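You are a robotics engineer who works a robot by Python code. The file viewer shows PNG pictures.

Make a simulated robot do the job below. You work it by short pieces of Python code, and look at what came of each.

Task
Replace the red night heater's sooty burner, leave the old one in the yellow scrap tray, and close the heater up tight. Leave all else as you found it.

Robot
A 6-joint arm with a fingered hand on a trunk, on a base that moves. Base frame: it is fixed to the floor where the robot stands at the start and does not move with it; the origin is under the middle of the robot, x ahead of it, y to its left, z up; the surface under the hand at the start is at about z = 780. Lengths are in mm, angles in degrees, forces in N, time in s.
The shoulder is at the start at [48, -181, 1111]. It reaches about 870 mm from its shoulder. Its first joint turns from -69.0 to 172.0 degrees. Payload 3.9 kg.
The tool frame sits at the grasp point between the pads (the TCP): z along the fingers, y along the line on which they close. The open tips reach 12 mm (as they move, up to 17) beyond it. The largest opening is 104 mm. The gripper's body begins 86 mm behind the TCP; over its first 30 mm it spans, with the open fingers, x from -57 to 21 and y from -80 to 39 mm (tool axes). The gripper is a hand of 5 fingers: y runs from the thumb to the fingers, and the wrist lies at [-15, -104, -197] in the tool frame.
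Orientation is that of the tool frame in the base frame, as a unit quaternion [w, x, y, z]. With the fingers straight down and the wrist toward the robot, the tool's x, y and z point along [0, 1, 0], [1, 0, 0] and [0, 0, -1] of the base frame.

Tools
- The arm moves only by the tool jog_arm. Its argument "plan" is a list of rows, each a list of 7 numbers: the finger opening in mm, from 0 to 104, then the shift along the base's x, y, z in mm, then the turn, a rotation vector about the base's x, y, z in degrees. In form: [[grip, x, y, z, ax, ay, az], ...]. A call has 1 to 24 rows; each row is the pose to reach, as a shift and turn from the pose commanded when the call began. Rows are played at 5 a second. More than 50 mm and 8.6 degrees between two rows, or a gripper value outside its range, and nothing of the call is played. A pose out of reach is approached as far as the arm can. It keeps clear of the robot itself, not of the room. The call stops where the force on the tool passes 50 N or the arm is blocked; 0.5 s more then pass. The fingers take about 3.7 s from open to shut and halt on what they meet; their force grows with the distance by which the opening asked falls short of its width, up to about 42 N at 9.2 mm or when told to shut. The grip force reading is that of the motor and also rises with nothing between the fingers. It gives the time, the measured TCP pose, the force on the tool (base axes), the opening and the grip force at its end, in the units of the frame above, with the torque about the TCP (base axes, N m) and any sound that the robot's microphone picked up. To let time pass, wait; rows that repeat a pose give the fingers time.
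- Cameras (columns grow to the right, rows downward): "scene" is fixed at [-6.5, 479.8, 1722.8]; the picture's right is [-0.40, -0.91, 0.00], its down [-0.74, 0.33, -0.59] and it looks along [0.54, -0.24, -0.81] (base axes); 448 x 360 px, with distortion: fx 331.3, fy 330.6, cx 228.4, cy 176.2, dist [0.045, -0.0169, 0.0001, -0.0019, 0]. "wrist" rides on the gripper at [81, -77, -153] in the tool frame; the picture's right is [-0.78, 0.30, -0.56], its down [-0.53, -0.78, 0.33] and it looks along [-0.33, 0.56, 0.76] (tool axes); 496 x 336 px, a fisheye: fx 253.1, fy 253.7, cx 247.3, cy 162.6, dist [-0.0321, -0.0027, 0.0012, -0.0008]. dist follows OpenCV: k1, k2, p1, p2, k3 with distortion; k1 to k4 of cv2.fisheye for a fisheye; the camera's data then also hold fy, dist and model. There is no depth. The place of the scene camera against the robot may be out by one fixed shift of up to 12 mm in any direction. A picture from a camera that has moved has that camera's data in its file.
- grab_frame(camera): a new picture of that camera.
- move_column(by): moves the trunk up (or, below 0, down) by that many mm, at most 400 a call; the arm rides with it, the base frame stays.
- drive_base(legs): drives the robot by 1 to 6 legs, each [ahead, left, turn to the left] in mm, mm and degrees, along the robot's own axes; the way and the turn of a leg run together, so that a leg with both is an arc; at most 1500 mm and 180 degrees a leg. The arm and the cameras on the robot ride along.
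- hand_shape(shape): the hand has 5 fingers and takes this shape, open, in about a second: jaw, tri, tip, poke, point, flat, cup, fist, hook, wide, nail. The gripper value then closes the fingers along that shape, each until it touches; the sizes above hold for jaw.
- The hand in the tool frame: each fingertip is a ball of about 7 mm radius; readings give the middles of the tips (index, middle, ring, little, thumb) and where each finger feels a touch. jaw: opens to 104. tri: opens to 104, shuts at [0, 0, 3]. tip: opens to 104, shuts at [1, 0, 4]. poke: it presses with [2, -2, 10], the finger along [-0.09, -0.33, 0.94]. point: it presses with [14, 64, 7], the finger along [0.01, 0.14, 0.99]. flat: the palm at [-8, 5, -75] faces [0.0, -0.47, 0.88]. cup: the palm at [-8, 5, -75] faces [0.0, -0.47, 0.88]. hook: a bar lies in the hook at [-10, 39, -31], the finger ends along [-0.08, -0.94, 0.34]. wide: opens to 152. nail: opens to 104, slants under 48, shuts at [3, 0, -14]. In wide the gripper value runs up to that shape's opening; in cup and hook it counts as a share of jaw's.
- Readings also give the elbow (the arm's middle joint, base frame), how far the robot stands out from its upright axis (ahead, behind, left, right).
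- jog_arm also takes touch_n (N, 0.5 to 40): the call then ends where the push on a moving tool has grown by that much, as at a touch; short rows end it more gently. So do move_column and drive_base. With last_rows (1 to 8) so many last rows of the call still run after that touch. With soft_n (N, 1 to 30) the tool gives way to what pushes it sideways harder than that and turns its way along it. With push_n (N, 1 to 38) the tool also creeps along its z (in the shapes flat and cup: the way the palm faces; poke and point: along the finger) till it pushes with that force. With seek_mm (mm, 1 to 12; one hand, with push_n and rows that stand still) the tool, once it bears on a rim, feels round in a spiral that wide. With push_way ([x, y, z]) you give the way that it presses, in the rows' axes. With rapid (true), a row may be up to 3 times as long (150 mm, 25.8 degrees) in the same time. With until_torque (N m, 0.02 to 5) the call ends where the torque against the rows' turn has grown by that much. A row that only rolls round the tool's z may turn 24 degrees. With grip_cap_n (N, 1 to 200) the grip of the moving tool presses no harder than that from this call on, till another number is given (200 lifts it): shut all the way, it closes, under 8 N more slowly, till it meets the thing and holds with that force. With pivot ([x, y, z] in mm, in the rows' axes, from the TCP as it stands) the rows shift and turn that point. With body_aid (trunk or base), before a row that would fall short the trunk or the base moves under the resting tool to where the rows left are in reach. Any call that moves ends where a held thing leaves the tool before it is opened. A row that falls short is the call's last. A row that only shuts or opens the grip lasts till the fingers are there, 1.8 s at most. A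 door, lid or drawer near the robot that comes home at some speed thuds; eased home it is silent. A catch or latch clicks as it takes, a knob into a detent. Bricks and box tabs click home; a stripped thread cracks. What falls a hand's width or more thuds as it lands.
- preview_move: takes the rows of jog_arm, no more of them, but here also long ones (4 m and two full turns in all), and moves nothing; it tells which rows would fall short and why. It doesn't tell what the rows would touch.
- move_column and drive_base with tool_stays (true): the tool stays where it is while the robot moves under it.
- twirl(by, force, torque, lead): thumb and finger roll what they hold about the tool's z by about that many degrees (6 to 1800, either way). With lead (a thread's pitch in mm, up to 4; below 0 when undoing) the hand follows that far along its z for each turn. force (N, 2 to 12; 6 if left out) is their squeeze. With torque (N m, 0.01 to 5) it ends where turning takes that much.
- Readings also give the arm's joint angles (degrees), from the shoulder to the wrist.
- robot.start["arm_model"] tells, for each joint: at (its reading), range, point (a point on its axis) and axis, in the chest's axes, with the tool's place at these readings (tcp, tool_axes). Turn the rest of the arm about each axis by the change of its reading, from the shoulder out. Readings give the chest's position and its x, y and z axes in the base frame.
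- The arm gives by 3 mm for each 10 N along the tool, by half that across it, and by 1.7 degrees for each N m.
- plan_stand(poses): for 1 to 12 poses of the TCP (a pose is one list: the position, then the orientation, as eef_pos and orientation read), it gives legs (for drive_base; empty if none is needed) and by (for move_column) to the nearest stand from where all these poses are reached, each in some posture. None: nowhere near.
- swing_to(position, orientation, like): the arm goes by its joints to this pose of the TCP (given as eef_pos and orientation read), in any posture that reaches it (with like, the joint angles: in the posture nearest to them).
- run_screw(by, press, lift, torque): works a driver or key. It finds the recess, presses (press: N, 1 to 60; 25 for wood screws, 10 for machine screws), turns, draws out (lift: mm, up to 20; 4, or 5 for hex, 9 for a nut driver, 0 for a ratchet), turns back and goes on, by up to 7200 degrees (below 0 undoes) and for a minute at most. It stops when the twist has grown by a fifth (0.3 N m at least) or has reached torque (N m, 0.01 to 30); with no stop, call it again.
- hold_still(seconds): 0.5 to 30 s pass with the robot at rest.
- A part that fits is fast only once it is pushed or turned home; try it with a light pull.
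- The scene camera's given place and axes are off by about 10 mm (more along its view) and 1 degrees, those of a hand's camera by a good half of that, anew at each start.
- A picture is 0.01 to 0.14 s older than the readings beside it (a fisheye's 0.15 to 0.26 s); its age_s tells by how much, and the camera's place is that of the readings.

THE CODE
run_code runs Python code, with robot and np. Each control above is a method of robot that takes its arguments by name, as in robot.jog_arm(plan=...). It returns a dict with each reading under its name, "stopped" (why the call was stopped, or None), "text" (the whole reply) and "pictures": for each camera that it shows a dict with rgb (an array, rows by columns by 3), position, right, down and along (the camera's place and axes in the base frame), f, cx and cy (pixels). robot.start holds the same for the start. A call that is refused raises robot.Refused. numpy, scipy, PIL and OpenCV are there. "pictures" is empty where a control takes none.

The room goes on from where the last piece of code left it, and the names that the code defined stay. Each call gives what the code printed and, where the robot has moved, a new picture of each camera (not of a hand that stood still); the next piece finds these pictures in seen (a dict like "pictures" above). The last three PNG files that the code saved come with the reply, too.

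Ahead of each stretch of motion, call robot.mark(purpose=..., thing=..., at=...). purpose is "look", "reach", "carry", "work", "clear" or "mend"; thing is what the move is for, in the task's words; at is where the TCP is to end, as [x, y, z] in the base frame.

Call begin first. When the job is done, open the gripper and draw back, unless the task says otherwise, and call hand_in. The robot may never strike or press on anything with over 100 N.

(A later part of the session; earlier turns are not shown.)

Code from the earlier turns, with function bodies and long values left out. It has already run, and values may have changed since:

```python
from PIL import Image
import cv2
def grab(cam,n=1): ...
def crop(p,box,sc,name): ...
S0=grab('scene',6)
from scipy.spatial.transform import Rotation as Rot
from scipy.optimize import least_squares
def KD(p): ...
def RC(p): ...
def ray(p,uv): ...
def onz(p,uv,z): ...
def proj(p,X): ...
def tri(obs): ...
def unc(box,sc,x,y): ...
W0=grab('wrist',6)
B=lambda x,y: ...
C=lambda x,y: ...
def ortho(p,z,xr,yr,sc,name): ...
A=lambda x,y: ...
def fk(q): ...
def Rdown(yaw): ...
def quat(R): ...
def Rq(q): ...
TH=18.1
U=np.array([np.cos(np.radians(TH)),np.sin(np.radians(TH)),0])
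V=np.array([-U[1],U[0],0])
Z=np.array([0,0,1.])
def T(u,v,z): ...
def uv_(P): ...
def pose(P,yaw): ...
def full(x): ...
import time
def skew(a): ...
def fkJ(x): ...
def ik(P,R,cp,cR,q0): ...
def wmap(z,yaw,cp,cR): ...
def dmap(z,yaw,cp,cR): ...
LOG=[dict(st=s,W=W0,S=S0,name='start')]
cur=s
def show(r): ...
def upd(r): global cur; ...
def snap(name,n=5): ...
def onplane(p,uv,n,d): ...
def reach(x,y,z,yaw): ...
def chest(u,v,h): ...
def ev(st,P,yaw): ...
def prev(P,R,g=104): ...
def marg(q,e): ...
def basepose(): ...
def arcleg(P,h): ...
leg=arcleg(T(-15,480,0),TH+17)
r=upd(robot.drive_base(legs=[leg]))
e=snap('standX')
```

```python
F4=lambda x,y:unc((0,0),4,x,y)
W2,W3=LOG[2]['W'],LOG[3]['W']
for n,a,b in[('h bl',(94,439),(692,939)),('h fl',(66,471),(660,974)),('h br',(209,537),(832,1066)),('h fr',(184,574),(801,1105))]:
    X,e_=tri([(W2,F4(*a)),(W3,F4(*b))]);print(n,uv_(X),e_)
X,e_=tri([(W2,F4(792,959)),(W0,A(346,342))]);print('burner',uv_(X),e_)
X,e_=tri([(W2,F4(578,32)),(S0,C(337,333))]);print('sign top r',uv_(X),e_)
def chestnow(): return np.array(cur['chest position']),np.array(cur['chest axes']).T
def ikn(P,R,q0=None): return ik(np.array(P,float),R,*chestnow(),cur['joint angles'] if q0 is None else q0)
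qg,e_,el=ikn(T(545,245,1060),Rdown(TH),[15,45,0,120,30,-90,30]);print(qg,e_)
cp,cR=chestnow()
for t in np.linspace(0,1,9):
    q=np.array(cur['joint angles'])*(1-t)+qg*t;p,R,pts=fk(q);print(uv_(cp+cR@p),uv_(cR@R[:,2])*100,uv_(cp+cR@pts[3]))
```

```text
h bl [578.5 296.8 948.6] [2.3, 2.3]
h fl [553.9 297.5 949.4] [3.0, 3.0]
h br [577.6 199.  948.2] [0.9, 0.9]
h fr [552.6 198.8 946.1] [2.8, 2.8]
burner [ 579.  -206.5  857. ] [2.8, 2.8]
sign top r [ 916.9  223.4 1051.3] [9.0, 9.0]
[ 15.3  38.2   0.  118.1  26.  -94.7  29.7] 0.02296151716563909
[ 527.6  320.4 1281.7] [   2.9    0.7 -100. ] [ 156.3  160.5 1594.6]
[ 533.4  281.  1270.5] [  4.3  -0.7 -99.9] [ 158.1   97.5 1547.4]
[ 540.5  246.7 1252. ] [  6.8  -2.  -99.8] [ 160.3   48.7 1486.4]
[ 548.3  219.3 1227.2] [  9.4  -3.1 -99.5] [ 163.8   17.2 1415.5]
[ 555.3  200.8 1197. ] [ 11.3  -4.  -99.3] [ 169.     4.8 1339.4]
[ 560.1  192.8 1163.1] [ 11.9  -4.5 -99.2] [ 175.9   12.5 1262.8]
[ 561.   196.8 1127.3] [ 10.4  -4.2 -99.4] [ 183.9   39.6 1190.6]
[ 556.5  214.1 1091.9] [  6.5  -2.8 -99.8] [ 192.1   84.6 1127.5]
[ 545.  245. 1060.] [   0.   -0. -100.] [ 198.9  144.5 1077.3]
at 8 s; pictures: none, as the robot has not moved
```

```python
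Pg=T(565,252,1050)
robot.mark(purpose='reach',thing="heater's cover",at=T(565,252,938).tolist())
qg,e_,el=ikn(Pg,Rdown(TH),[15,45,0,120,30,-90,30])
r=upd(robot.swing_to(position=Pg.tolist(),orientation=quat(Rdown(TH)),like=[float(x) for x in qg]))
print(r['chest position'],r['trunk travel left (down, up)'])
e=snap('above handle')
crop(e['W'],(0,0,330,336),4,'a.png')
```

```text
stopped: None | t 13.7 pos [457.9, 416.1, 1051.3] uv [ 564.5  253.3 1051.3] yaw/tilt [18.4 -0.2 -0. ] F [0.6, -0.2, 0.6] M [0.0, 0.04, -0.02] w 103.8 gf 0.1 q [19.3, 32.1, 0.0, 113.4, 21.0, -95.1, 24.5]
[-183.9, 437.5, 1318.4] [-422.0, 36.0]
log 4 above handle
at 14 s; pictures: scene, wrist, a.png
```

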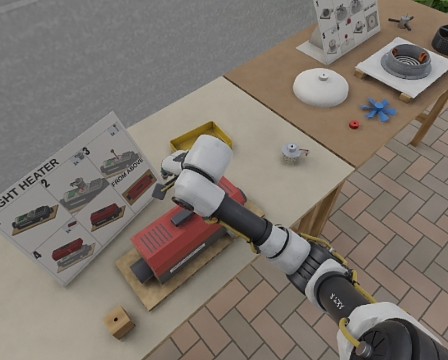

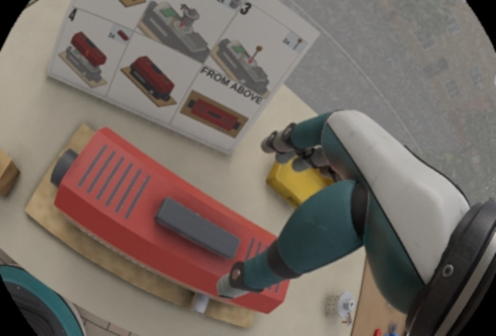

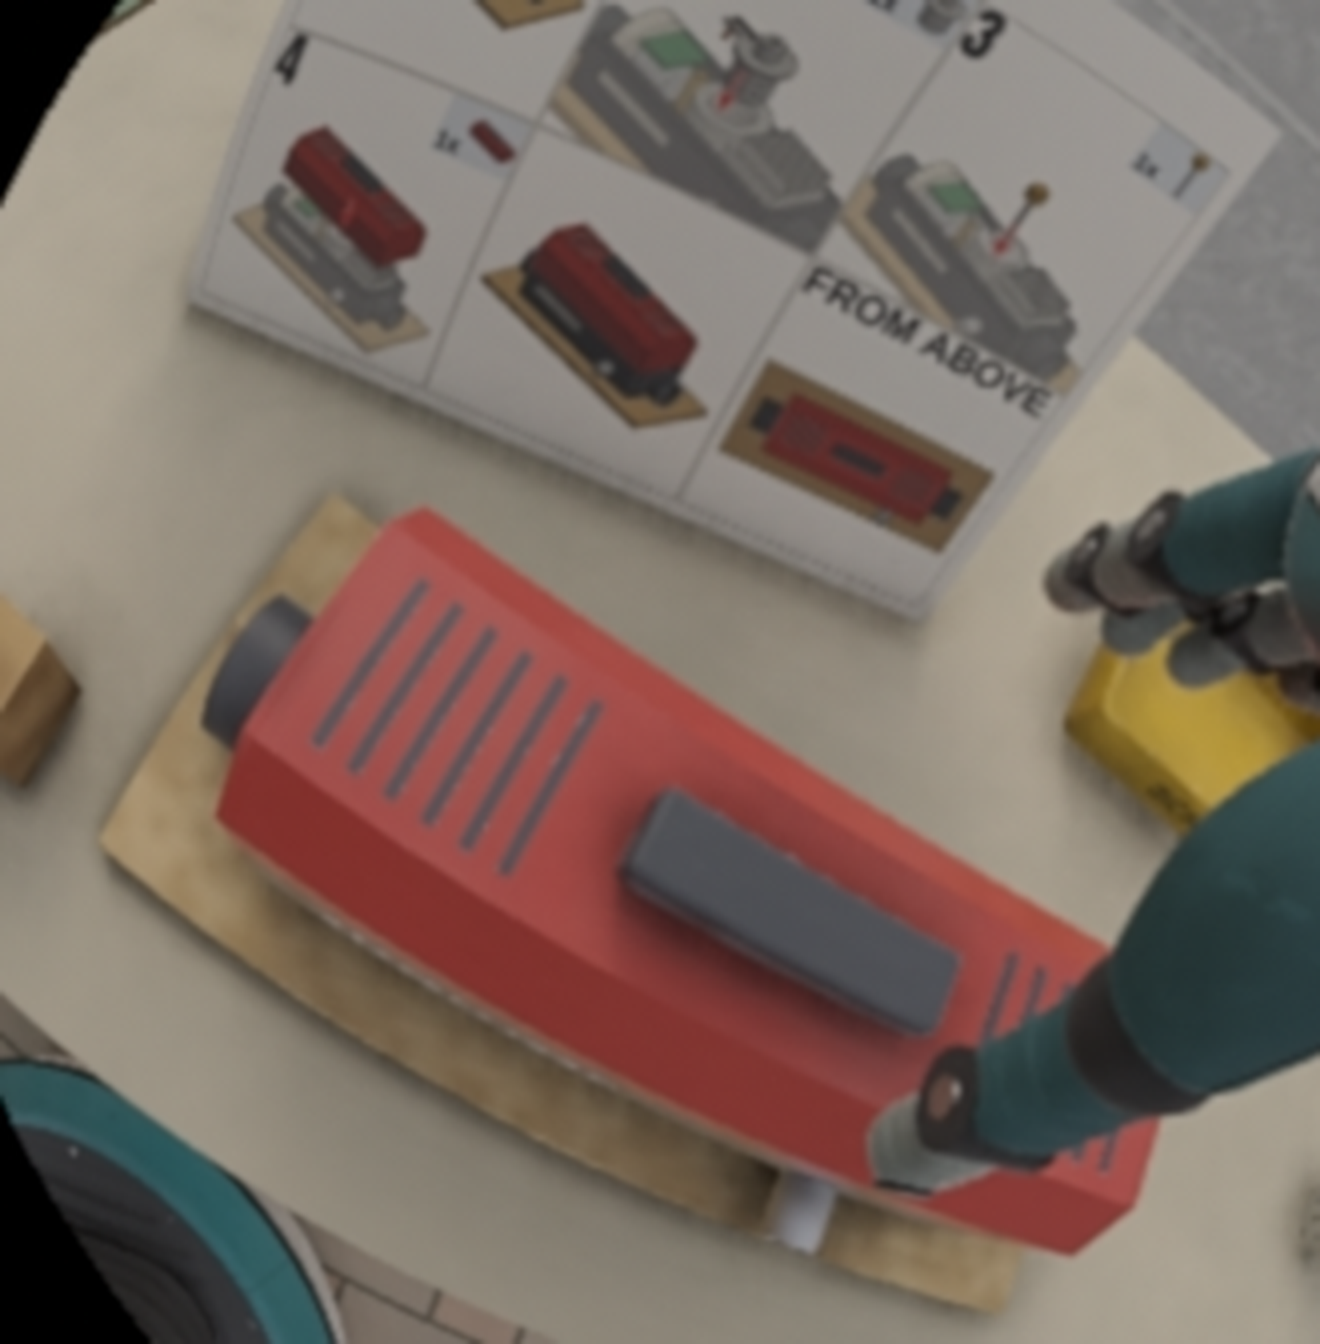

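```python
Sa=lambda x,y:unc((0,100),6,x,y)
OBS={ # name: {view:uv}; view 'S' or log index
'bhole':{'S':B(986,181),0:A(346,342),2:F4(792,959)},
'knob':{'S':C(1064,370),0:A(1025,796),2:F4(1081,1184)},
'block':{'S':B(104,1047),3:F4(266,734)},
'tcorner':{'S':C(1064,507),0:A(514,1018),2:F4(838,1280)},
'v1f':{'S':B(283,712),3:F4(514,868),4:F4(319,744)},
'v1b':{'S':B(227,637),3:F4(579,796),4:F4(422,581),2:F4(30,358)},
'v6f':{'S':B(385,638),3:F4(601,958),4:F4(507,873),2:F4(30,481)},
'v6b':{'S':B(329,569),3:F4(665,884),4:F4(598,702),2:F4(86,412)},
'v7b':{'S':B(545,411),3:F4(866,1076),4:F4(1013,954),2:F4(263,550)},
'v12f':{'S':B(687,412),4:F4(1105,1170),2:F4(297,701)},
'bfl':{'S':B(272,1003),3:F4(322,868),4:F4(102,838)},
'bbl':{'S':B(101,765),3:F4(517,686),4:F4(336,491)},
'bfr':{'S':B(848,520),2:F4(370,931),3:F4(830,1325),4:F4(1003,1312)},
's4':{'S':Sa(224,933),3:F4(529,384),4:F4(291,60)},
's3':{'S':Sa(518,307),3:F4(988,487),4:F4(982,35),2:F4(376,23)},
'shead':{'S':Sa(674,305),3:F4(1009,598),4:F4(1037,193),2:F4(419,117)},
'shandle':{'S':Sa(840,522),3:F4(866,745),4:F4(858,460),2:F4(344,313)},
}
CAL=dict(w=np.zeros(6),s=np.zeros(6),v={})
def adj(p,d):
    R=RC(p);q=dict(p);q['position']=np.array(p['position'])+R@d[:3];R=R@cv2.Rodrigues(np.radians(d[3:6]))[0];q['right'],q['down'],q['along']=R.T;return q
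def cam(k,cal=None):
    cal=cal or CAL
    if k=='S': return adj(S0,cal['s'])
    if k<0:k+=len(LOG)
    return adj(LOG[k]['W'],cal['w']+cal['v'].get(k,0))
def scam(k=-1): return adj(LOG[k]['S'],CAL['s'])
# nominal camera in tool frame
Rs=[Rq(l['st']['orientation']).T@RC(l['W']) for l in LOG];RCT=Rot.from_matrix(Rs).mean().as_matrix()
TCT=np.mean([(RC(l['W'])@RCT.T).T@(l['W']['position']-np.array(l['st']['eef_pos'])) for l in LOG],0);print(TCT)
def toolcam(cal=None,k=-1):
    p=dict(LOG[k]['W']);p['position']=TCT;p['right'],p['down'],p['along']=RCT.T;return adj(p,(cal or CAL)['w'])
PTS={};ZFIX={};TOOLOBS=[]
def BA(sp=.5,sr=.08,verbose=True):
    names=[n for n in OBS if len(OBS[n])>=2];views=sorted({k for n in names for k in OBS[n] if k!='S'})
    for n in names:
        if n not in PTS: PTS[n]=tri([(cam(k),uv) for k,uv in OBS[n].items()])[0]
    byv={k:([i for i,n in enumerate(names) if k in OBS[n]],np.array([OBS[n][k] for n in names if k in OBS[n]])) for k in ['S']+views}
    nv=len(views)
    x0=np.r_[CAL['w'],CAL['s'],np.concatenate([CAL['v'].get(k,np.zeros(6)) for k in views]),np.concatenate([PTS[n] for n in names])]
    def un(x): return dict(w=x[:6],s=x[6:12],v={k:x[12+6*i:18+6*i] for i,k in enumerate(views)}),x[12+6*nv:].reshape(-1,3)
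    zi=[i for i,n in enumerate(names) if n in ZFIX];zv=np.array([ZFIX[names[i]] for i in zi])
    def f(x):
        cal,P=un(x);r=[((proj(cam(k,cal),P[ii])-uv)/.35).ravel() for k,(ii,uv) in byv.items()]
        r+=[x[:6]/np.array([4,4,4,.5,.5,.5]),x[6:12]/np.array([10,10,15,1,1,1]),(x[12:12+6*nv].reshape(-1,6)/np.array([sp]*3+[sr]*3)).ravel(),(P[zi,2]-zv)/1.]
        if TOOLOBS: r.append(((proj(toolcam(cal),np.array([t[0] for t in TOOLOBS]))-np.array([t[1] for t in TOOLOBS]))/1.2).ravel())
        return np.concatenate(r)
    from scipy.sparse import lil_matrix
    m=len(f(x0));SP=lil_matrix((m,len(x0)),dtype=int);SP[:,:12+6*nv]=1;row=0;o=12+6*nv
    for k,(ii,uv) in byv.items():
        for i in ii: SP[row:row+2,o+3*i:o+3*i+3]=1;row+=2
    row+=o
    for i in zi: SP[row,o+3*i+2]=1;row+=1
    from scipy.optimize._numdiff import approx_derivative,group_columns
    SPc=SP.tocsr();gr=group_columns(SPc)
    jac=lambda x:approx_derivative(f,x,method='2-point',abs_step=1e-3,sparsity=(SPc,gr)).toarray()
    res=least_squares(f,x0,jac=jac,loss='soft_l1',f_scale=1.5,max_nfev=30,x_scale='jac')
    cal,P=un(res.x);CAL.update(cal)
    for n,p in zip(names,P):PTS[n]=p
    sd=np.sqrt(np.diag(np.linalg.inv(res.jac.T@res.jac)))
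    err={(names[i],k):e for k,(ii,uv) in byv.items() for i,e in zip(ii,np.linalg.norm(proj(cam(k),P[ii])-uv,axis=1))}
    if verbose:
        print('w',np.round(cal['w'],2).tolist(),'sd',np.round(sd[:6],2).tolist());print('s',np.round(cal['s'],2).tolist(),'sd',np.round(sd[6:12],2).tolist())
        for k in ['S']+views: print(k,len(byv[k][0]),'med err %.2f'%np.median([e for (n,kk),e in err.items() if kk==k]),np.round(cal['v'].get(k,np.zeros(6)),2).tolist())
    return err
err=BA()
for n in PTS: print(n,uv_(PTS[n]),[round(err[n,k],1) for k in OBS[n]])
tc=toolcam();print(proj(tc,np.array(cur['fingertips'])))
def markcrop(p,box,sc,pts,name,circ=None):
    im=np.array(Image.fromarray(p['rgb']).crop(box).resize((int((box[2]-box[0])*sc),int((box[3]-box[1])*sc)),Image.BICUBIC))
    for uv in pts:
        c=((np.array(uv)+.5-box[:2])*sc);cv2.drawMarker(im,(int(c[0]),int(c[1])),(0,255,0),cv2.MARKER_CROSS,9,1)
    for cv in (circ or []):
        c=((np.array(cv)+.5-box[:2])*sc);cv2.polylines(im,[np.round(c*8).astype(np.int32)],False,(0,255,255),1,cv2.LINE_AA,3)
    if name: Image.fromarray(im).save(name)
    return im
def sph(p,c,r):
    d=np.array(c)-p['position'];d/=np.linalg.norm(d);a=np.cross(d,[.3,.2,1]);a/=np.linalg.norm(a);b=np.cross(d,a);t=np.linspace(0,2*np.pi,40)[:,None]
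    return proj(p,np.array(c)+r*(a*np.cos(t)+b*np.sin(t)))
markcrop(tc,(200,110,330,310),6,proj(tc,np.array(cur['fingertips'])),'a.png',[sph(tc,c,7) for c in cur['fingertips']]);
```

```text
[  82.2  -76.2 -153. ]
w [-0.71, 1.94, -0.94, 0.13, -0.15, -0.58] sd [3.52, 3.43, 3.66, 0.24, 0.18, 0.13]
s [-4.9, -3.1, 1.67, 0.29, -0.58, 0.21] sd [3.98, 5.5, 4.1, 0.29, 0.23, 0.16]
S 17 med err 0.32 [0.0, 0.0, 0.0, 0.0, 0.0, 0.0]
0 3 med err 0.13 [-0.14, 0.03, 0.0, -0.0, -0.03, -0.01]
2 12 med err 0.32 [-0.07, -0.28, -0.17, 0.07, -0.03, 0.02]
3 13 med err 0.40 [0.28, -0.14, -0.47, 0.01, 0.08, -0.01]
4 13 med err 0.26 [-0.07, 0.47, 0.81, -0.09, -0.01, -0.02]
bhole [ 576.1 -204.9  856.3] [np.float64(0.2), np.float64(0.1), np.float64(0.3)]
knob [ 519.1 -508.8  803.8] [np.float64(0.2), np.float64(0.2), np.float64(0.5)]
block [491.9 538.  848.3] [np.float64(0.3), np.float64(0.2)]
tcorner [ 391.5 -339.9  787.9] [np.float64(0.2), np.float64(0.1), np.float64(0.4)]
v1f [535.2 382.  936.8] [np.float64(1.0), np.float64(0.6), np.float64(0.3)]
v1b [587.9 383.1 939.5] [np.float64(0.5), np.float64(0.8), np.float64(0.1), np.float64(0.1)]
v6f [535.1 321.5 937.3] [np.float64(0.3), np.float64(0.7), np.float64(0.5), np.float64(0.4)]
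v6b [588.5 322.4 937.5] [np.float64(0.7), np.float64(0.0), np.float64(0.5), np.float64(0.9)]
v7b [588.6 173.3 937.4] [np.float64(0.4), np.float64(0.5), np.float64(0.0), np.float64(0.1)]
v12f [534.8 111.  936.5] [np.float64(0.4), np.float64(0.2), np.float64(0.4)]
bfl [473.1 467.1 795.8] [np.float64(0.4), np.float64(0.5), np.float64(0.6)]
bbl [653.  468.1 794.6] [np.float64(1.0), np.float64(0.2), np.float64(0.3)]
bfr [472.4  30.  800. ] [np.float64(0.5), np.float64(0.1), np.float64(0.5), np.float64(0.5)]
s4 [748.2 602.8 899.4] [np.float64(0.2), np.float64(0.4), np.float64(0.1)]
s3 [ 872.5  356.2 1014.5] [np.float64(0.1), np.float64(0.3), np.float64(0.3), np.float64(0.5)]
shead [863.6 293.7 974.2] [np.float64(0.3), np.float64(0.2), np.float64(0.2), np.float64(0.2)]
shandle [792.7 277.9 846. ] [np.float64(0.1), np.float64(0.2), np.float64(0.0), np.float64(0.0)]
[[263.6 147.6]
 [276.3 156.9]
 [292.8 166.6]
 [319.4 171.3]
 [222.2 282.2]]
at 14 s; pictures: a.png
```

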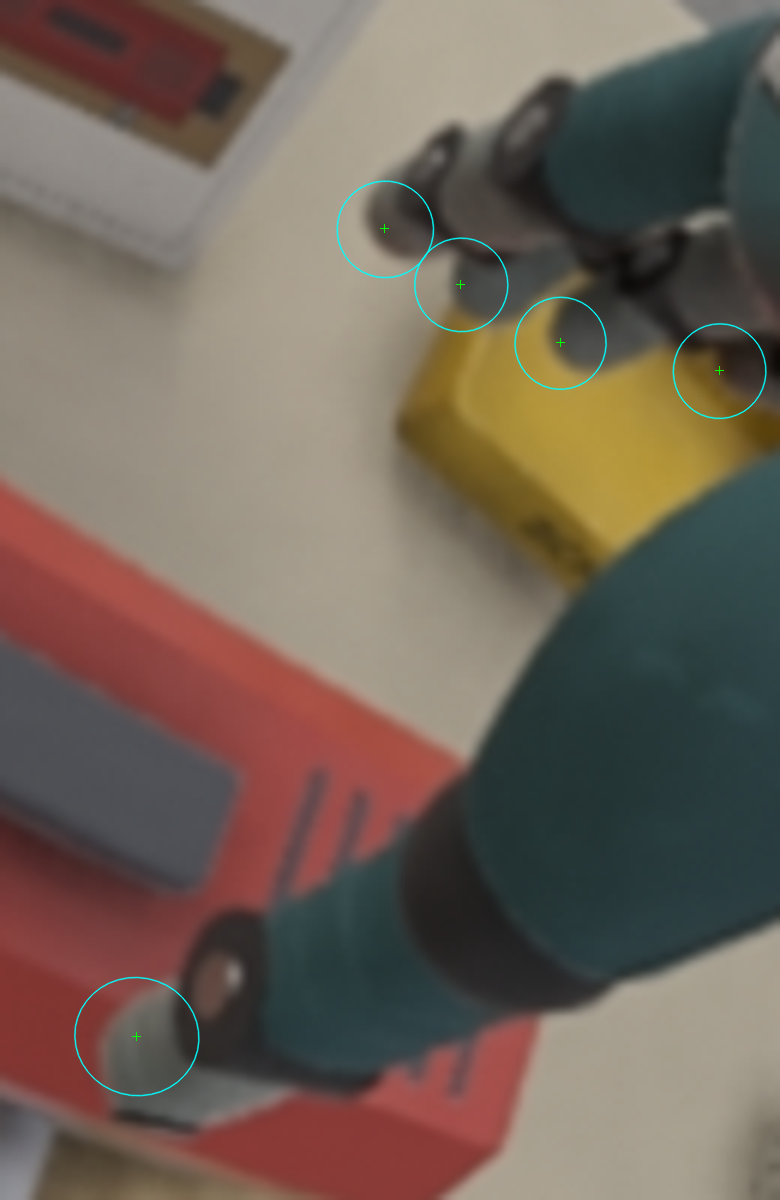

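```python
Tc=lambda x,y:unc((200,110),6,x,y)
ft=np.array(cur['fingertips'])
TOOLOBS=[(ft[0],Tc(409,218)),(ft[1],Tc(496,281)),(ft[2],Tc(595,333)),(ft[4],Tc(164,1054))]
def gray(p): return cv2.cvtColor(p['rgb'],cv2.COLOR_RGB2GRAY).astype(np.float32)
HM=np.zeros((336,496),np.uint8)
cv2.fillPoly(HM,[np.array([[252,135],[330,103],[365,105],[470,190],[496,185],[496,336],[400,336],[360,255],[290,285],[225,306],[210,285],[230,255],[268,240],[300,198],[255,165]])],1)
cv2.fillPoly(HM,[np.array([[0,225],[50,240],[90,290],[100,336],[0,336]])],1)
yy,xx=np.mgrid[:336,:496];HM[np.hypot(xx-247,yy-163)>265]=1
def patch(p,X,n,h,res):
    a=np.cross(n,[0,1,0.]);a/=np.linalg.norm(a);b=np.cross(n,a);g=np.arange(-h,h+1)*res
    P=X+g[None,:,None]*a+g[:,None,None]*b
    if (X-p['position'])@p['along']<20: return None,a,b
    uv=proj(p,P.reshape(-1,3)).reshape(len(g),len(g),2).astype(np.float32)
    H,W=p['rgb'].shape[:2]
    if uv.min()<1 or uv[...,0].max()>W-2 or uv[...,1].max()>H-2: return None,a,b
    if p['model']=='fisheye' and HM[uv[...,1].astype(int),uv[...,0].astype(int)].any(): return None,a,b
    return cv2.remap(gray(p),uv[...,0],uv[...,1],cv2.INTER_CUBIC),a,b
def match(X,n,ref,views,res,h=10,sr=5,thr=.85):
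    t,a,b=patch(cam(ref),X,n,h,res)
    if t is None or t.std()<3: return {}
    gx=cv2.Sobel(cv2.GaussianBlur(t,(0,0),1),cv2.CV_32F,1,0).ravel();gy=cv2.Sobel(cv2.GaussianBlur(t,(0,0),1),cv2.CV_32F,0,1).ravel();ev_=np.linalg.eigvalsh(np.cov(gx,gy))
    if ev_[0]<.2*ev_[1]: return {}
    out={ref:proj(cam(ref),X)}
    for k in views:
        if k==ref: continue
        im,_,_=patch(cam(k),X,n,h+sr,res)
        if im is None: continue
        c=cv2.matchTemplate(im,t,cv2.TM_CCOEFF_NORMED);j,i=np.unravel_index(c.argmax(),c.shape)
        if c.max()<thr or min(i,j)==0 or max(i,j)==2*sr: continue
        di=.5*(c[j,i-1]-c[j,i+1])/(c[j,i-1]-2*c[j,i]+c[j,i+1]);dj=.5*(c[j-1,i]-c[j+1,i])/(c[j-1,i]-2*c[j,i]+c[j+1,i])
        out[k]=proj(cam(k),X+res*((i+di-sr)*a+(j+dj-sr)*b))
    return out
BA(verbose=False)
sp=np.array([PTS[n] for n in('s4','s3','shead','shandle')]);sc_=sp.mean(0);sn=np.linalg.svd(sp-sc_)[2][2];sa=np.cross(sn,Z);sa/=np.linalg.norm(sa);sb=np.cross(sn,sa)
AUTO={}
for i in range(-6,7):
    for j in range(-4,5):
        X=sc_+sa*i*40+sb*j*40
        if not 815<X[2]<1040 or not 225<X@V<610: continue
        for ref in(4,3):
            o=match(X,sn,ref,['S',2,3,4],1.6,12,4)
            if len(o)>=3: OBS[f'sg{i}_{j}']=o;PTS[f'sg{i}_{j}']=X;AUTO[f'sg{i}_{j}']=(sn,ref,1.6);break
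for u in range(-300,700,130):
    for v in range(-1300,1500,130):
        X=T(u,v,0)
        for ref in('S',0,2):
            o=match(X,Z,ref,['S',0,1,2,3,4],6,12,5,.88)
            if len(o)>=2: n=f'fl{u}_{v}';OBS[n]=o;PTS[n]=X;ZFIX[n]=0;AUTO[n]=(Z,ref,6);break
print(len(OBS),sum(n.startswith('fl') for n in OBS))
def prune(err,t=1.0):
    for (n,k),e in err.items():
        if e>t and n in AUTO: OBS[n].pop(k,None)
t0=time.time();err=BA();prune(err);err=BA();print(time.time()-t0)
for n in PTS:
    if n not in AUTO: print(n,uv_(PTS[n]),[round(float(err[n,k]),1) for k in OBS[n]])
```

```text
56 12
w [-4.74, 2.91, 5.12, 0.13, -0.06, -0.6] sd [0.7, 0.78, 1.66, 0.17, 0.14, 0.1]
s [-3.92, 2.46, 8.33, 0.4, -0.72, 0.27] sd [2.43, 3.24, 2.2, 0.2, 0.15, 0.11]
S 46 med err 0.13 [0.0, 0.0, 0.0, 0.0, 0.0, 0.0]
0 15 med err 0.06 [-0.11, 0.02, 0.02, -0.02, -0.03, -0.0]
1 10 med err 0.04 [0.09, 0.05, 0.02, -0.02, 0.06, -0.04]
2 38 med err 0.10 [-0.24, -0.27, -0.11, 0.09, -0.03, 0.02]
3 34 med err 0.11 [0.25, -0.17, -0.6, 0.03, 0.07, -0.02]
4 38 med err 0.07 [-0.01, 0.38, 0.85, -0.06, -0.04, 0.03]
w [-4.74, 2.91, 5.12, 0.13, -0.06, -0.6] sd [0.7, 0.78, 1.66, 0.17, 0.14, 0.1]
s [-3.92, 2.46, 8.33, 0.4, -0.72, 0.27] sd [2.43, 3.24, 2.2, 0.2, 0.15, 0.11]
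S 46 med err 0.13 [0.0, 0.0, 0.0, 0.0, 0.0, 0.0]
0 15 med err 0.06 [-0.11, 0.02, 0.02, -0.02, -0.03, -0.0]
1 10 med err 0.04 [0.09, 0.05, 0.02, -0.02, 0.06, -0.04]
2 38 med err 0.10 [-0.24, -0.27, -0.11, 0.09, -0.03, 0.02]
3 34 med err 0.11 [0.25, -0.17, -0.6, 0.03, 0.07, -0.02]
4 38 med err 0.07 [-0.01, 0.38, 0.85, -0.06, -0.04, 0.03]
0.3967618942260742
bhole [ 578.4 -205.1  848. ] [0.2, 0.1, 0.2]
knob [ 521.7 -510.4  794.5] [0.2, 0.2, 0.4]
block [493.7 538.5 840.7] [0.2, 0.2]
tcorner [ 393.4 -340.5  779. ] [0.3, 0.2, 0.5]
v1f [537.2 382.6 928.9] [0.8, 0.6, 0.3]
v1b [590.1 383.6 931.5] [0.5, 0.8, 0.1, 0.2]
v6f [537.1 321.9 929.2] [0.2, 0.7, 0.5, 0.4]
v6b [590.8 322.8 929.3] [0.9, 0.1, 0.5, 0.8]
v7b [590.6 173.5 929.9] [0.4, 0.5, 0.1, 0.1]
v12f [536.6 111.1 929.1] [0.5, 0.3, 0.5]
bfl [475.  467.6 788.3] [0.5, 0.5, 0.7]
bbl [655.2 468.6 787. ] [1.1, 0.2, 0.3]
bfr [474.4  30.1 792.5] [0.6, 0.1, 0.5, 0.4]
s4 [750.2 603.3 892.4] [0.3, 0.3, 0.1]
s3 [ 874.6  356.5 1007.5] [0.1, 0.1, 0.2, 0.3]
shead [865.8 294.  967. ] [0.3, 0.3, 0.3, 0.4]
shandle [795.3 278.1 838.3] [0.1, 0.2, 0.1, 0.1]
at 14 s; pictures: none, as the robot has not moved
```

```python
def orthoT(p,z,ur,vr,sc,name=None,st=10):
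    us=ur[1]-(np.arange(int((ur[1]-ur[0])*sc))+.5)/sc; vs=vr[1]-(np.arange(int((vr[1]-vr[0])*sc))+.5)/sc
    Vv,Uu=np.meshgrid(vs,us);P=Uu.reshape(-1,1)*U+Vv.reshape(-1,1)*V+Z*z
    uv=proj(p,P).reshape(Uu.shape+(2,)).astype(np.float32)
    im=cv2.remap(p['rgb'],uv[...,0],uv[...,1],cv2.INTER_CUBIC);ov=im.copy()
    for x in range(int(np.ceil(ur[0]/st)*st),int(ur[1]),st):
        r=int(round((ur[1]-x)*sc));cv2.line(ov,(0,r),(im.shape[1],r),(0,255,255),1)
        for m in(im,ov):cv2.putText(m,str(x),(2,r-2),0,0.4,(0,255,0),1)
    for y in range(int(np.ceil(vr[0]/st)*st),int(vr[1]),st):
        c=int(round((vr[1]-y)*sc));cv2.line(ov,(c,0),(c,im.shape[0]),(0,255,255),1)
        for m in(im,ov):cv2.putText(m,str(y),(c+2,12),0,0.4,(0,255,0),1)
    im=cv2.addWeighted(im,0.8,ov,0.2,0)
    if name:Image.fromarray(im).save(name)
    return im
for n,a,b,c,d in[('h bl',(94,439),(692,939),(669,786),(379,540)),('h fl',(66,468),(662,971),(621,866),(408,575)),('h br',(209,535),(832,1066),(961,960),(526,438)),('h fr',(184,570),(803,1102),(931,1028),(551,467))]:
    X,e_=tri([(cam(2),F4(*a)),(cam(3),F4(*b)),(cam(4),F4(*c)),(cam('S'),B(*d))]);print(n,uv_(X),e_)
for n,ob in[('cham fl',[(3,F4(438,889)),(4,F4(217,818)),('S',B(287,797))]),('cham fr',[(2,F4(298,808)),(3,F4(866,1273)),(4,F4(1075,1256))]),('cham bl',[(2,F4(52,333)),(3,F4(588,746)),(4,F4(426,506))]),('top fr',[(2,F4(312,738)),(3,F4(908,1245)),(4,F4(1134,1207))])]:
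    X,e_=tri([(cam(k),uv) for k,uv in ob]);print(n,uv_(X),e_)
orthoT(cam(4),945,(530,600),(180,320),8,'a.png');orthoT(cam(4),929,(480,650),(70,430),3.5,'b.png',20);
```

```text
h bl [575.9 295.6 944.8] [0.9, 1.0, 0.9, 1.7]
h fl [551.6 296.8 944.7] [1.3, 0.7, 1.3, 2.0]
h br [575.3 198.2 944.9] [0.8, 1.6, 0.3, 1.5]
h fr [552.5 198.6 942.8] [0.2, 0.6, 0.8, 0.9]
cham fl [506.3 402.9 909.3] [1.9, 2.2, 3.9]
cham fr [503.6  87.9 897.9] [5.2, 2.8, 3.0]
cham bl [619.2 401.4 909.3] [0.3, 0.1, 0.2]
top fr [527.5  94.2 929.4] [1.1, 1.5, 0.6]
at 14 s; pictures: a.png, b.png
```

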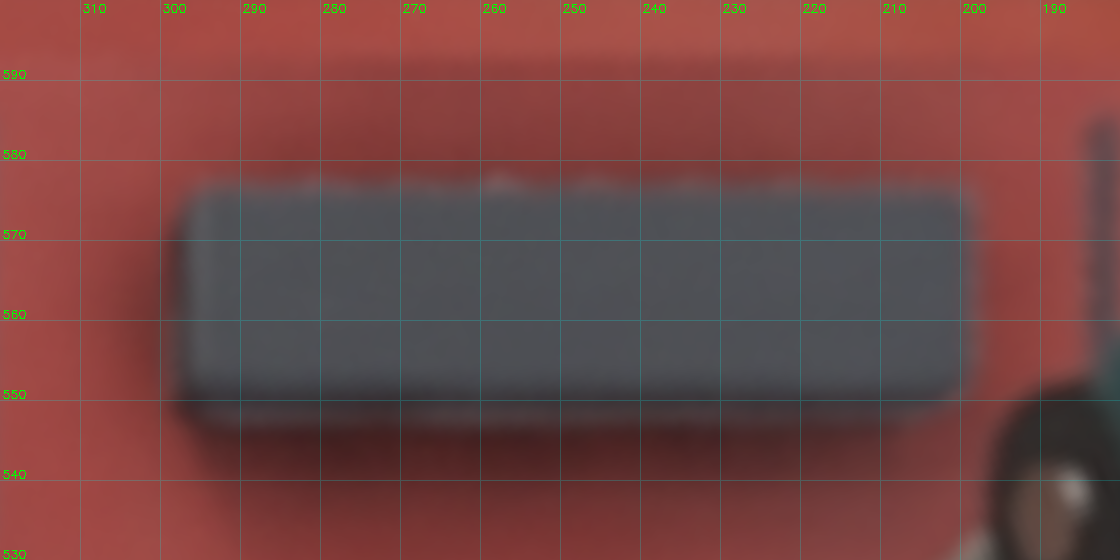

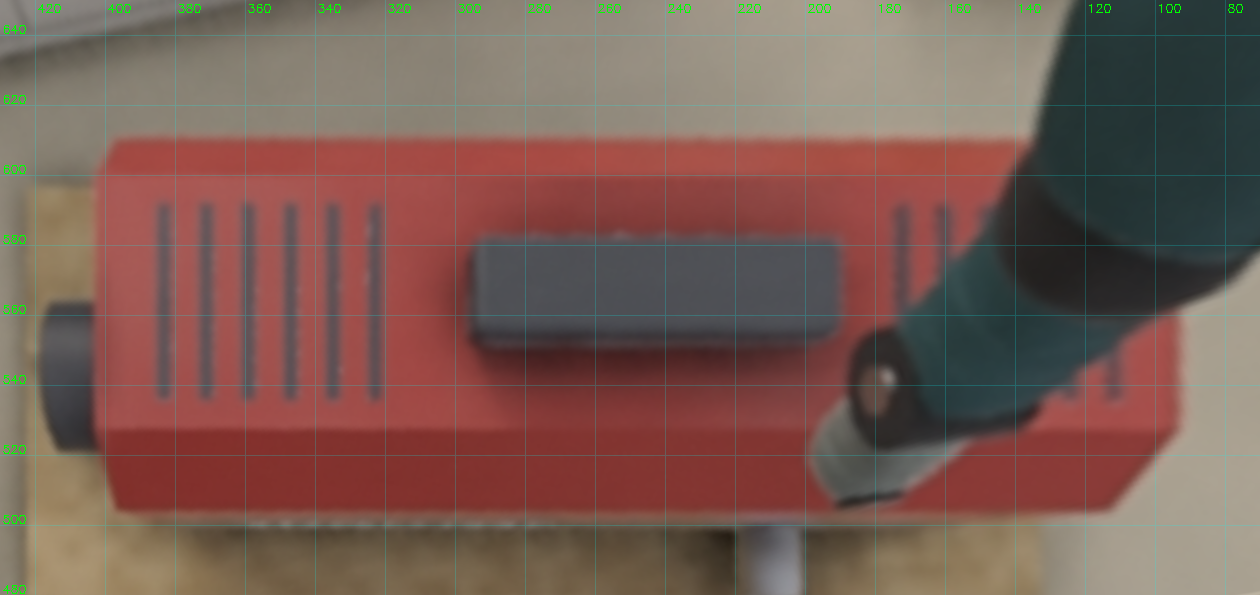

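```python
CMD=[Pg.copy(),Rdown(TH)];GRIP=104
def sync():
    CMD[0]=np.array(cur['eef_pos'],float);CMD[1]=Rq(cur['orientation'])
def row(g,P,R): return [float(g)]+[float(x) for x in P-CMD[0]]+[float(x) for x in Rot.from_matrix(R@CMD[1].T).as_rotvec(degrees=True)]
def asR(y): return Rdown(TH+y) if np.ndim(y)==0 else y
def path(wps,step=40,astep=7.5,blend=30,nmin=1,ease=True):
    Ps=[CMD[0]]+[np.array(w[0],float) for w in wps];Rs=[CMD[1]]+[asR(w[1]) for w in wps]
    D=[];Q=[]
    for i in range(len(wps)):
        rv=Rot.from_matrix(Rs[i+1]@Rs[i].T).as_rotvec();L=max(np.linalg.norm(Ps[i+1]-Ps[i]),np.degrees(np.linalg.norm(rv))*step/astep,1)
        for t in np.arange(int(np.ceil(L)))/np.ceil(L):
            D.append(Ps[i]*(1-t)+Ps[i+1]*t);Q.append(cv2.Rodrigues(rv*t)[0]@Rs[i])
    D.append(Ps[-1]);Q.append(Rs[-1]);D=np.array(D);Q=np.array(Q);N=len(D)
    def at(f):
        i=int(round(f*(N-1)));h=min(blend,i,N-1-i);u_,_,vt=np.linalg.svd(Q[i-h:i+h+1].mean(0));return D[i-h:i+h+1].mean(0),u_@vt
    n=max(nmin,int(np.ceil((N-1)/step+(1.4 if ease else 0))))
    w=np.ones(n)
    if ease and n>=3: w[0]=.5;w[-1]=.35;w[-2]=.75
    return [at(f) for f in np.cumsum(w)/w.sum()]
def play(poses,g=None,check=True,**kw):
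    global GRIP
    g=GRIP if g is None else g;gs=list(g) if np.ndim(g) else [g]*len(poses)
    for o in range(0,len(poses),24):
        ch=poses[o:o+24];plan=[row(gg,P,R) for gg,(P,R) in zip(gs[o:o+24],ch)]
        if check:
            t=robot.preview_move(plan=plan)['text']
            if 'row ' in t.split('\n')[0] and 'fall short: row' in t: print('NOT PLAYED',t);return None
        r=upd(robot.jog_arm(plan=plan,**kw));GRIP=gs[o:o+24][-1]
        if r['stopped']: sync();return r
        CMD[0],CMD[1]=ch[-1][0].copy(),ch[-1][1].copy()
    return r
def go(wps,g=None,step=40,astep=7.5,blend=30,nmin=1,ease=True,**kw): return play(path(wps,step,astep,blend,nmin,ease),g,**kw)
def tips(): return np.array([uv_(np.array(cur['eef_pos'])+Rq(cur['orientation'])@np.array(t)) for t in cur['fingertips']])
r=go([(T(563.7,250,958),0)],g=44,nmin=9)
print(cur['fingertips']);print(tips())
e=snap('at handle')
crop(e['W'],(100,100,340,336),5,'a.png')
```

```text
stopped: None | t 15.9 pos [458.8, 413.9, 958.1] uv [564.7 250.9 958.1] yaw/tilt [18.4 -0.1  0.1] F [0.5, 0.9, 0.3] M [0.02, 0.01, 0.0] w 43.7 gf 0.1 q [11.1, 27.8, 0.0, 106.1, 15.6, -80.7, 22.3]
    {"joints allow a turn about the tool's z of": [90.0, -110.0]}
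[[5.1, 29.3, 4.2], [-10.7, 29.4, 3.7], [-27.1, 30.2, 0.5], [-42.1, 32.6, -12.0], [0.4, -30.2, 2.7]]
[[594.  256.1 954. ]
 [594.1 240.3 954.4]
 [595.  223.9 957.6]
 [597.5 208.9 970.1]
 [534.5 251.1 955.4]]
log 5 at handle
at 16 s; pictures: scene, wrist, a.png
```

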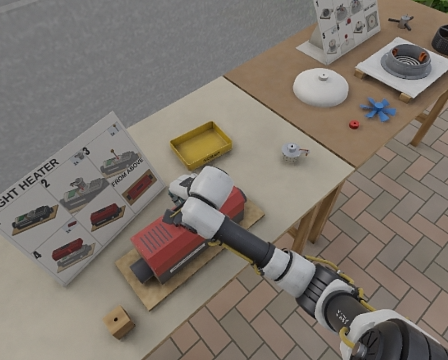

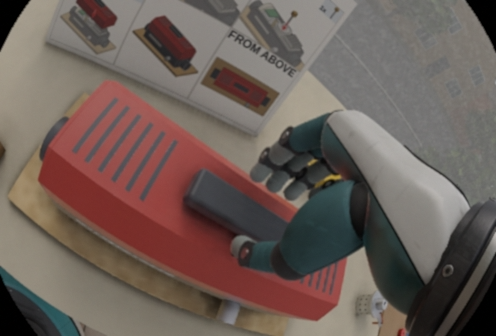

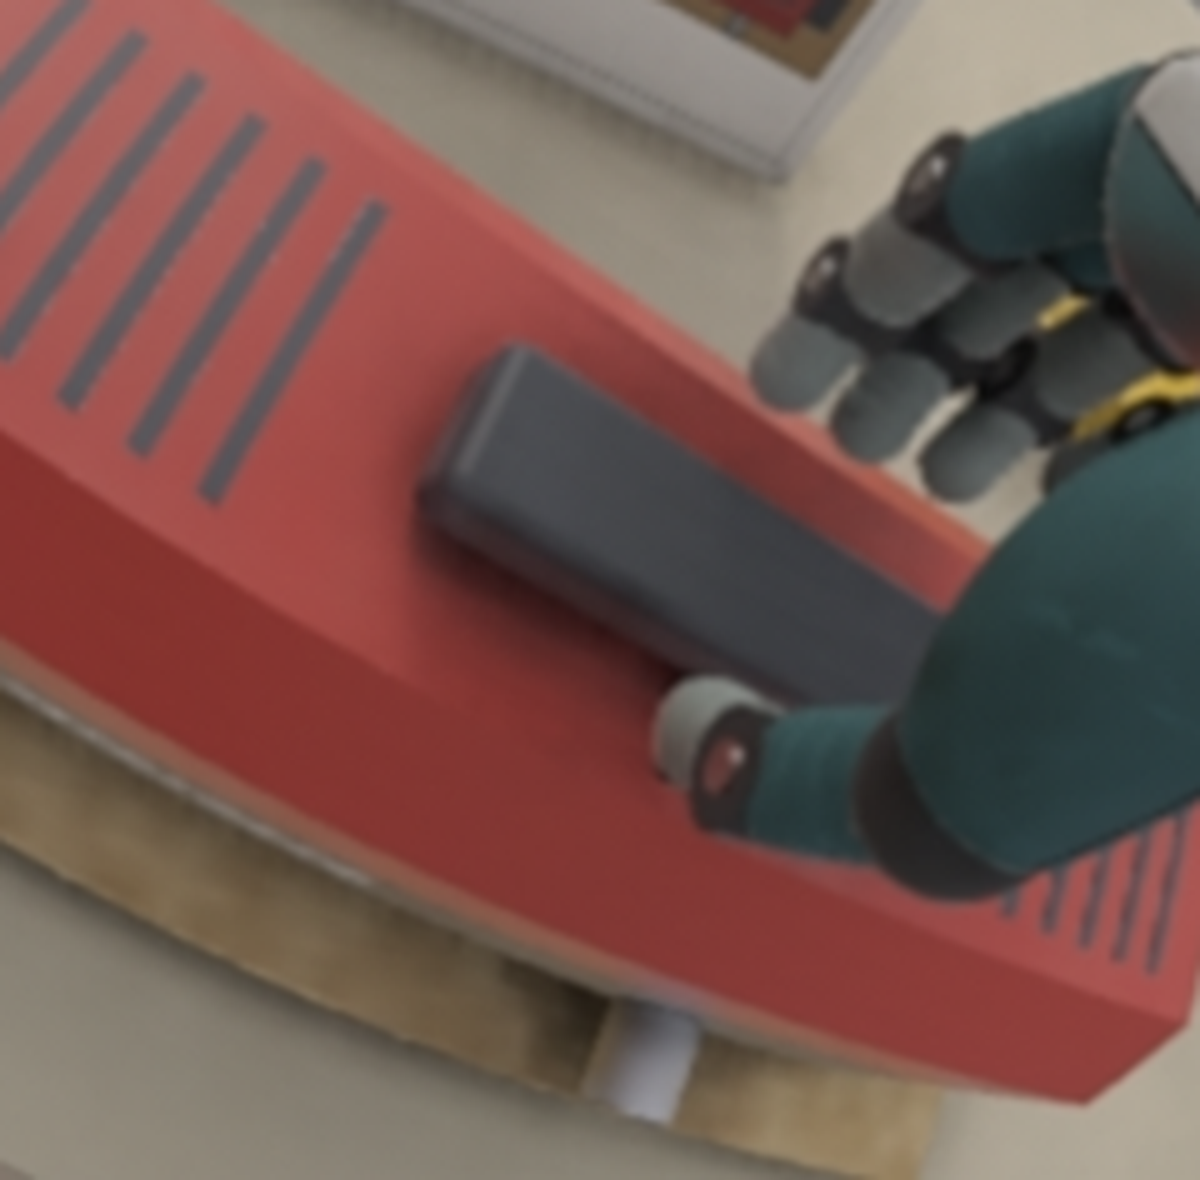

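```python
G5=lambda x,y:unc((100,100),5,x,y)
OBS['v6f'][5]=G5(210,500);OBS['v6b'][5]=G5(378,205);OBS['v12f'][5]=G5(1153,970)
ft=np.array(cur['fingertips']);TOOLOBS+=[(ft[0],G5(790,371)),(ft[1],G5(871,423)),(ft[2],G5(958,463)),(ft[4],G5(706,729))]
def addview(k):
    c=0
    for n,(nn,ref,res) in AUTO.items():
        if len(OBS[n])<2 or ref not in OBS[n]: continue
        X=onplane(cam(ref),OBS[n][ref],nn,PTS[n]@nn);o=match(X,nn,ref,[k],res,12,5)
        if k in o: OBS[n][k]=o[k];c+=1
    print('matched',c)
addview(5);err=BA();prune(err)
print(proj(toolcam(),np.array([t[0] for t in TOOLOBS]))-np.array([t[1] for t in TOOLOBS]))
for n in('v6f','v6b','v12f'):print(n,uv_(PTS[n]))
r=go([(T(563.3,250,940.5),0)],step=5,ease=False,touch_n=3)
if not r['stopped']:
    r=play([tuple(CMD)]*2,g=0)
    print(r['text'])
e=snap('grip handle')
```

```text
matched 12
w [-4.75, 2.76, 4.9, 0.04, -0.12, -0.66] sd [0.55, 0.63, 1.51, 0.15, 0.12, 0.09]
s [-3.92, 1.55, 9.04, 0.32, -0.67, 0.24] sd [2.38, 3.0, 2.04, 0.18, 0.14, 0.1]
S 46 med err 0.13 [0.0, 0.0, 0.0, 0.0, 0.0, 0.0]
0 15 med err 0.06 [-0.11, 0.04, 0.02, -0.03, -0.02, -0.01]
1 10 med err 0.04 [0.1, 0.04, 0.03, -0.01, 0.07, -0.04]
2 38 med err 0.11 [-0.26, -0.28, -0.14, 0.11, -0.04, 0.02]
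3 34 med err 0.11 [0.28, -0.12, -0.58, 0.02, 0.07, -0.01]
4 38 med err 0.07 [0.13, 0.92, 0.37, -0.06, -0.02, 0.05]
5 15 med err 0.09 [-0.17, -0.3, 0.26, -0.02, -0.04, -0.02]
[[ 1.1  0.1]
 [-0.7 -0.9]
 [-0.4  0.5]
 [ 0.4 -0.4]
 [ 1.   0.3]
 [-0.2 -0.2]
 [-0.6  0. ]
 [-0.7  0.6]]
v6f [535.5 321.7 929.1]
v6b [589.2 322.6 931.3]
v12f [535.6 111.2 929.8]
stopped: None | t 17.2 pos [457.5, 412.9, 941.9] uv [563.1 250.3 941.9] yaw/tilt [18.4 -0.3 -0.1] F [0.9, -0.8, 1.3] M [0.01, -0.05, -0.02] w 43.8 gf 0.1 q [10.1, 26.8, 0.0, 104.4, 14.5, -78.1, 21.8]
    {'touch': [[9.5, 31.2, 11.8], None, None, None, None], "joints allow a turn about the tool's z of": [100.0, -110.0]}
stopped: None | t 19.1 pos [457.4, 413.2, 941.9] uv [563.1 250.6 941.9] yaw/tilt [18.6 -0.3  0.1] F [1.7, 0.5, 2.6] M [0.09, -0.04, 0.27] w 17.0 gf 41.6 q [10.0, 27.0, 0.0, 104.6, 14.9, -77.9, 21.5]
    {'mean force': [1.23, 0.64, 1.46], 'touch': [[5.4, 14.0, 4.8], [-10.6, 13.6, 3.7], [-28.8, 13.8, -0.2], [-45.5, 13.1, -5.4], [0.1, -14.3, 1.7]], "joints allow a turn about the tool's z of": [100.0, -110.0]}
time: 19.1
eef_pos: [457.4, 413.2, 941.9]
orientation: [0.001, 0.583, 0.812, 0.003]
force: [1.7, 0.5, 2.6]
mean force: [1.23, 0.64, 1.46]
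wrist_torque: [0.09, -0.04, 0.27]
gripper_width: 17.0
grasp_force: 41.6
shape: jaw
fingertips: [[4.8, 17.6, 3.8], [-10.4, 17.6, 3.2], [-28.1, 17.9, 0.4], [-43.0, 13.6, -11.8], [0.2, -17.2, 2.1]]
touch: [[5.4, 14.0, 4.8], [-10.6, 13.6, 3.7], [-28.8, 13.8, -0.2], [-45.5, 13.1, -5.4], [0.1, -14.3, 1.7]]
joint angles: [10.0, 27.0, 0.0, 104.6, 14.9, -77.9, 21.5]
elbow: [99.0, 235.3, 1033.5]
joints allow a turn about the tool's z of: [100.0, -110.0]
trunk travel left (down, up): [-422.0, 36.0]
robot x, y, heading: [-161.4, 458.7, 34.6]
stands out: [541.0, 291.0, 288.0, 454.0]
chest position: [-184.1, 437.5, 1318.4]
chest axes: [[0.8238, 0.5669, -0.0047], [-0.5669, 0.8238, 0.003], [0.0056, 0.0002, 1.0]]
log 6 grip handle
at 19 s; pictures: scene, wrist
```

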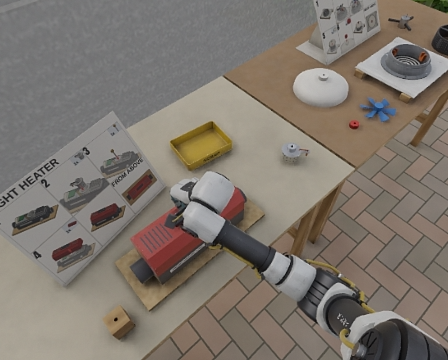

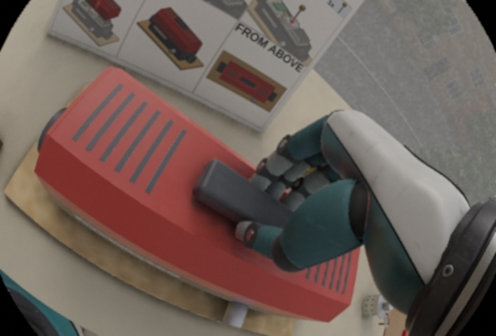

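```python
SEAT=(CMD[0].copy(),CMD[1].copy());SEATM=(np.array(cur['eef_pos']),Rq(cur['orientation']))
robot.mark(purpose='work',thing="heater's cover",at=(CMD[0]+Z*30).tolist())
P0=CMD[0].copy()
r=play([(P0+Z*d,CMD[1]) for d in(2,5,8,11,14,18,23,28)])
e=snap('cover freed')
```

```text
stopped: None | t 21.1 pos [457.7, 413.1, 967.9] uv [563.4 250.5 967.9] yaw/tilt [18.3 -0.2 -0. ] F [-0.3, -1.0, -3.1] M [0.02, 0.0, 0.0] w 16.2 gf 42.0 q [11.4, 28.6, 0.0, 107.8, 16.3, -82.5, 22.9]
    {'touch': [[6.4, 13.7, 4.3], [-10.5, 13.0, 4.4], [-26.7, 11.3, 0.2], None, [1.8, -14.1, 1.8]], "joints allow a turn about the tool's z of": [90.0, -110.0], 'heard': 'pop'}
log 7 cover freed
at 21 s; pictures: scene, wrist
```

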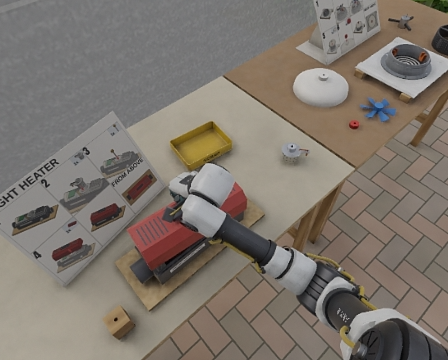

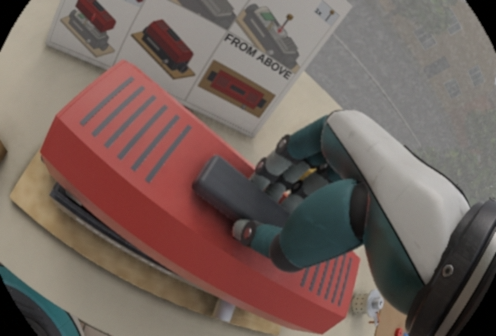

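```python
from scipy.ndimage import map_coordinates,gaussian_filter
CC=T(563.2,247.7,930)
def coverpts():
    P=[]
    for u in np.arange(-33,33.1,1.5):
        for v in list(np.arange(68,142,1.))+list(np.arange(-142,-68,1.)): P.append(T(u,v,0))
    return np.array(P)
CP=coverpts()
def redmask(p):
    im=p['rgb'].astype(float);hand=((im[...,1]>im[...,0]+4)&(im[...,2]>im[...,0])).astype(np.uint8)
    hand=cv2.morphologyEx(hand,cv2.MORPH_OPEN,np.ones((5,5)));hand=cv2.dilate(hand,np.ones((9,9)))
    cv2.fillPoly(hand,[np.array([[245,165],[330,103],[365,105],[470,190],[496,185],[496,336],[400,336],[360,240],[280,240]])],1)
    return hand
def samp(im,uv): return map_coordinates(im,[uv[:,1],uv[:,0]],order=1,mode='nearest')
TB=np.array([U,V,Z]).T
def fitcover(k,x0,ref=4):
    pr,pk=cam(ref),cam(k);uv0=proj(pr,CC+CP)
    tr=lambda x,P:CC+TB@x[:3]+P@Rot.from_rotvec(TB@x[3:6],degrees=True).as_matrix().T
    x=np.array(x0,float);ok=(samp(HM.astype(float),uv0)<.1)&(samp(redmask(pk).astype(float),proj(pk,tr(x,CP)))<.1);P=CP[ok]
    for sg in(3,1.5,.7):
        a=samp(gaussian_filter(pr['rgb'][...,0].astype(float),sg*.7),uv0[ok]);a=(a-a.mean())/a.std();im=gaussian_filter(pk['rgb'][...,0].astype(float),sg)
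        def f(x):
            b=samp(im,proj(pk,tr(x,P)));return (b-b.mean())/b.std()-a
        res=least_squares(lambda y:f(y-100),x+100,diff_step=5e-4);x=res.x-100
    print('cover pose (du,dv,dz, rot u,v,z)',np.round(x,2).tolist(),'rms',np.sqrt(np.mean(res.fun**2)).round(2),len(P));return x,tr
def coveroutline(x,tr,p):
    L=[]
    for v in list(np.arange(6)*12.1+74.6)+list(-np.arange(6)*12.1-74.6): L.append(proj(p,tr(x,np.array([T(u,v,0) for u in np.linspace(-28,28,5)]))))
    def box(a,b,z): 
        c=[(a,b),(a,-b),(-a,-b),(-a,b),(a,b)];return proj(p,tr(x,np.array([T(*(np.array(c[i])*(1-t)+np.array(c[i+1])*t),z) for i in range(4) for t in np.linspace(0,1,15)])))
    return L+[box(36,155,0),box(13,50,15)]
x6,tr=fitcover(6,[0,0,0,0,0,0]);x7,tr=fitcover(7,[0,0,26,0,0,-4])
markcrop(cam(7),(0,40,380,336),3,[],'a.png',coveroutline(x7,tr,cam(7)));crop(LOG[7]['S'],(105,160,275,320),6,'b.png')
```

```text
cover pose (du,dv,dz, rot u,v,z) [1.41, -1.35, 2.2, -0.24, -0.87, 0.12] rms 0.14 3401
cover pose (du,dv,dz, rot u,v,z) [-1.63, 1.91, 28.05, -0.82, -0.6, -5.98] rms 0.14 3401
at 21 s; pictures: a.png, b.png
```

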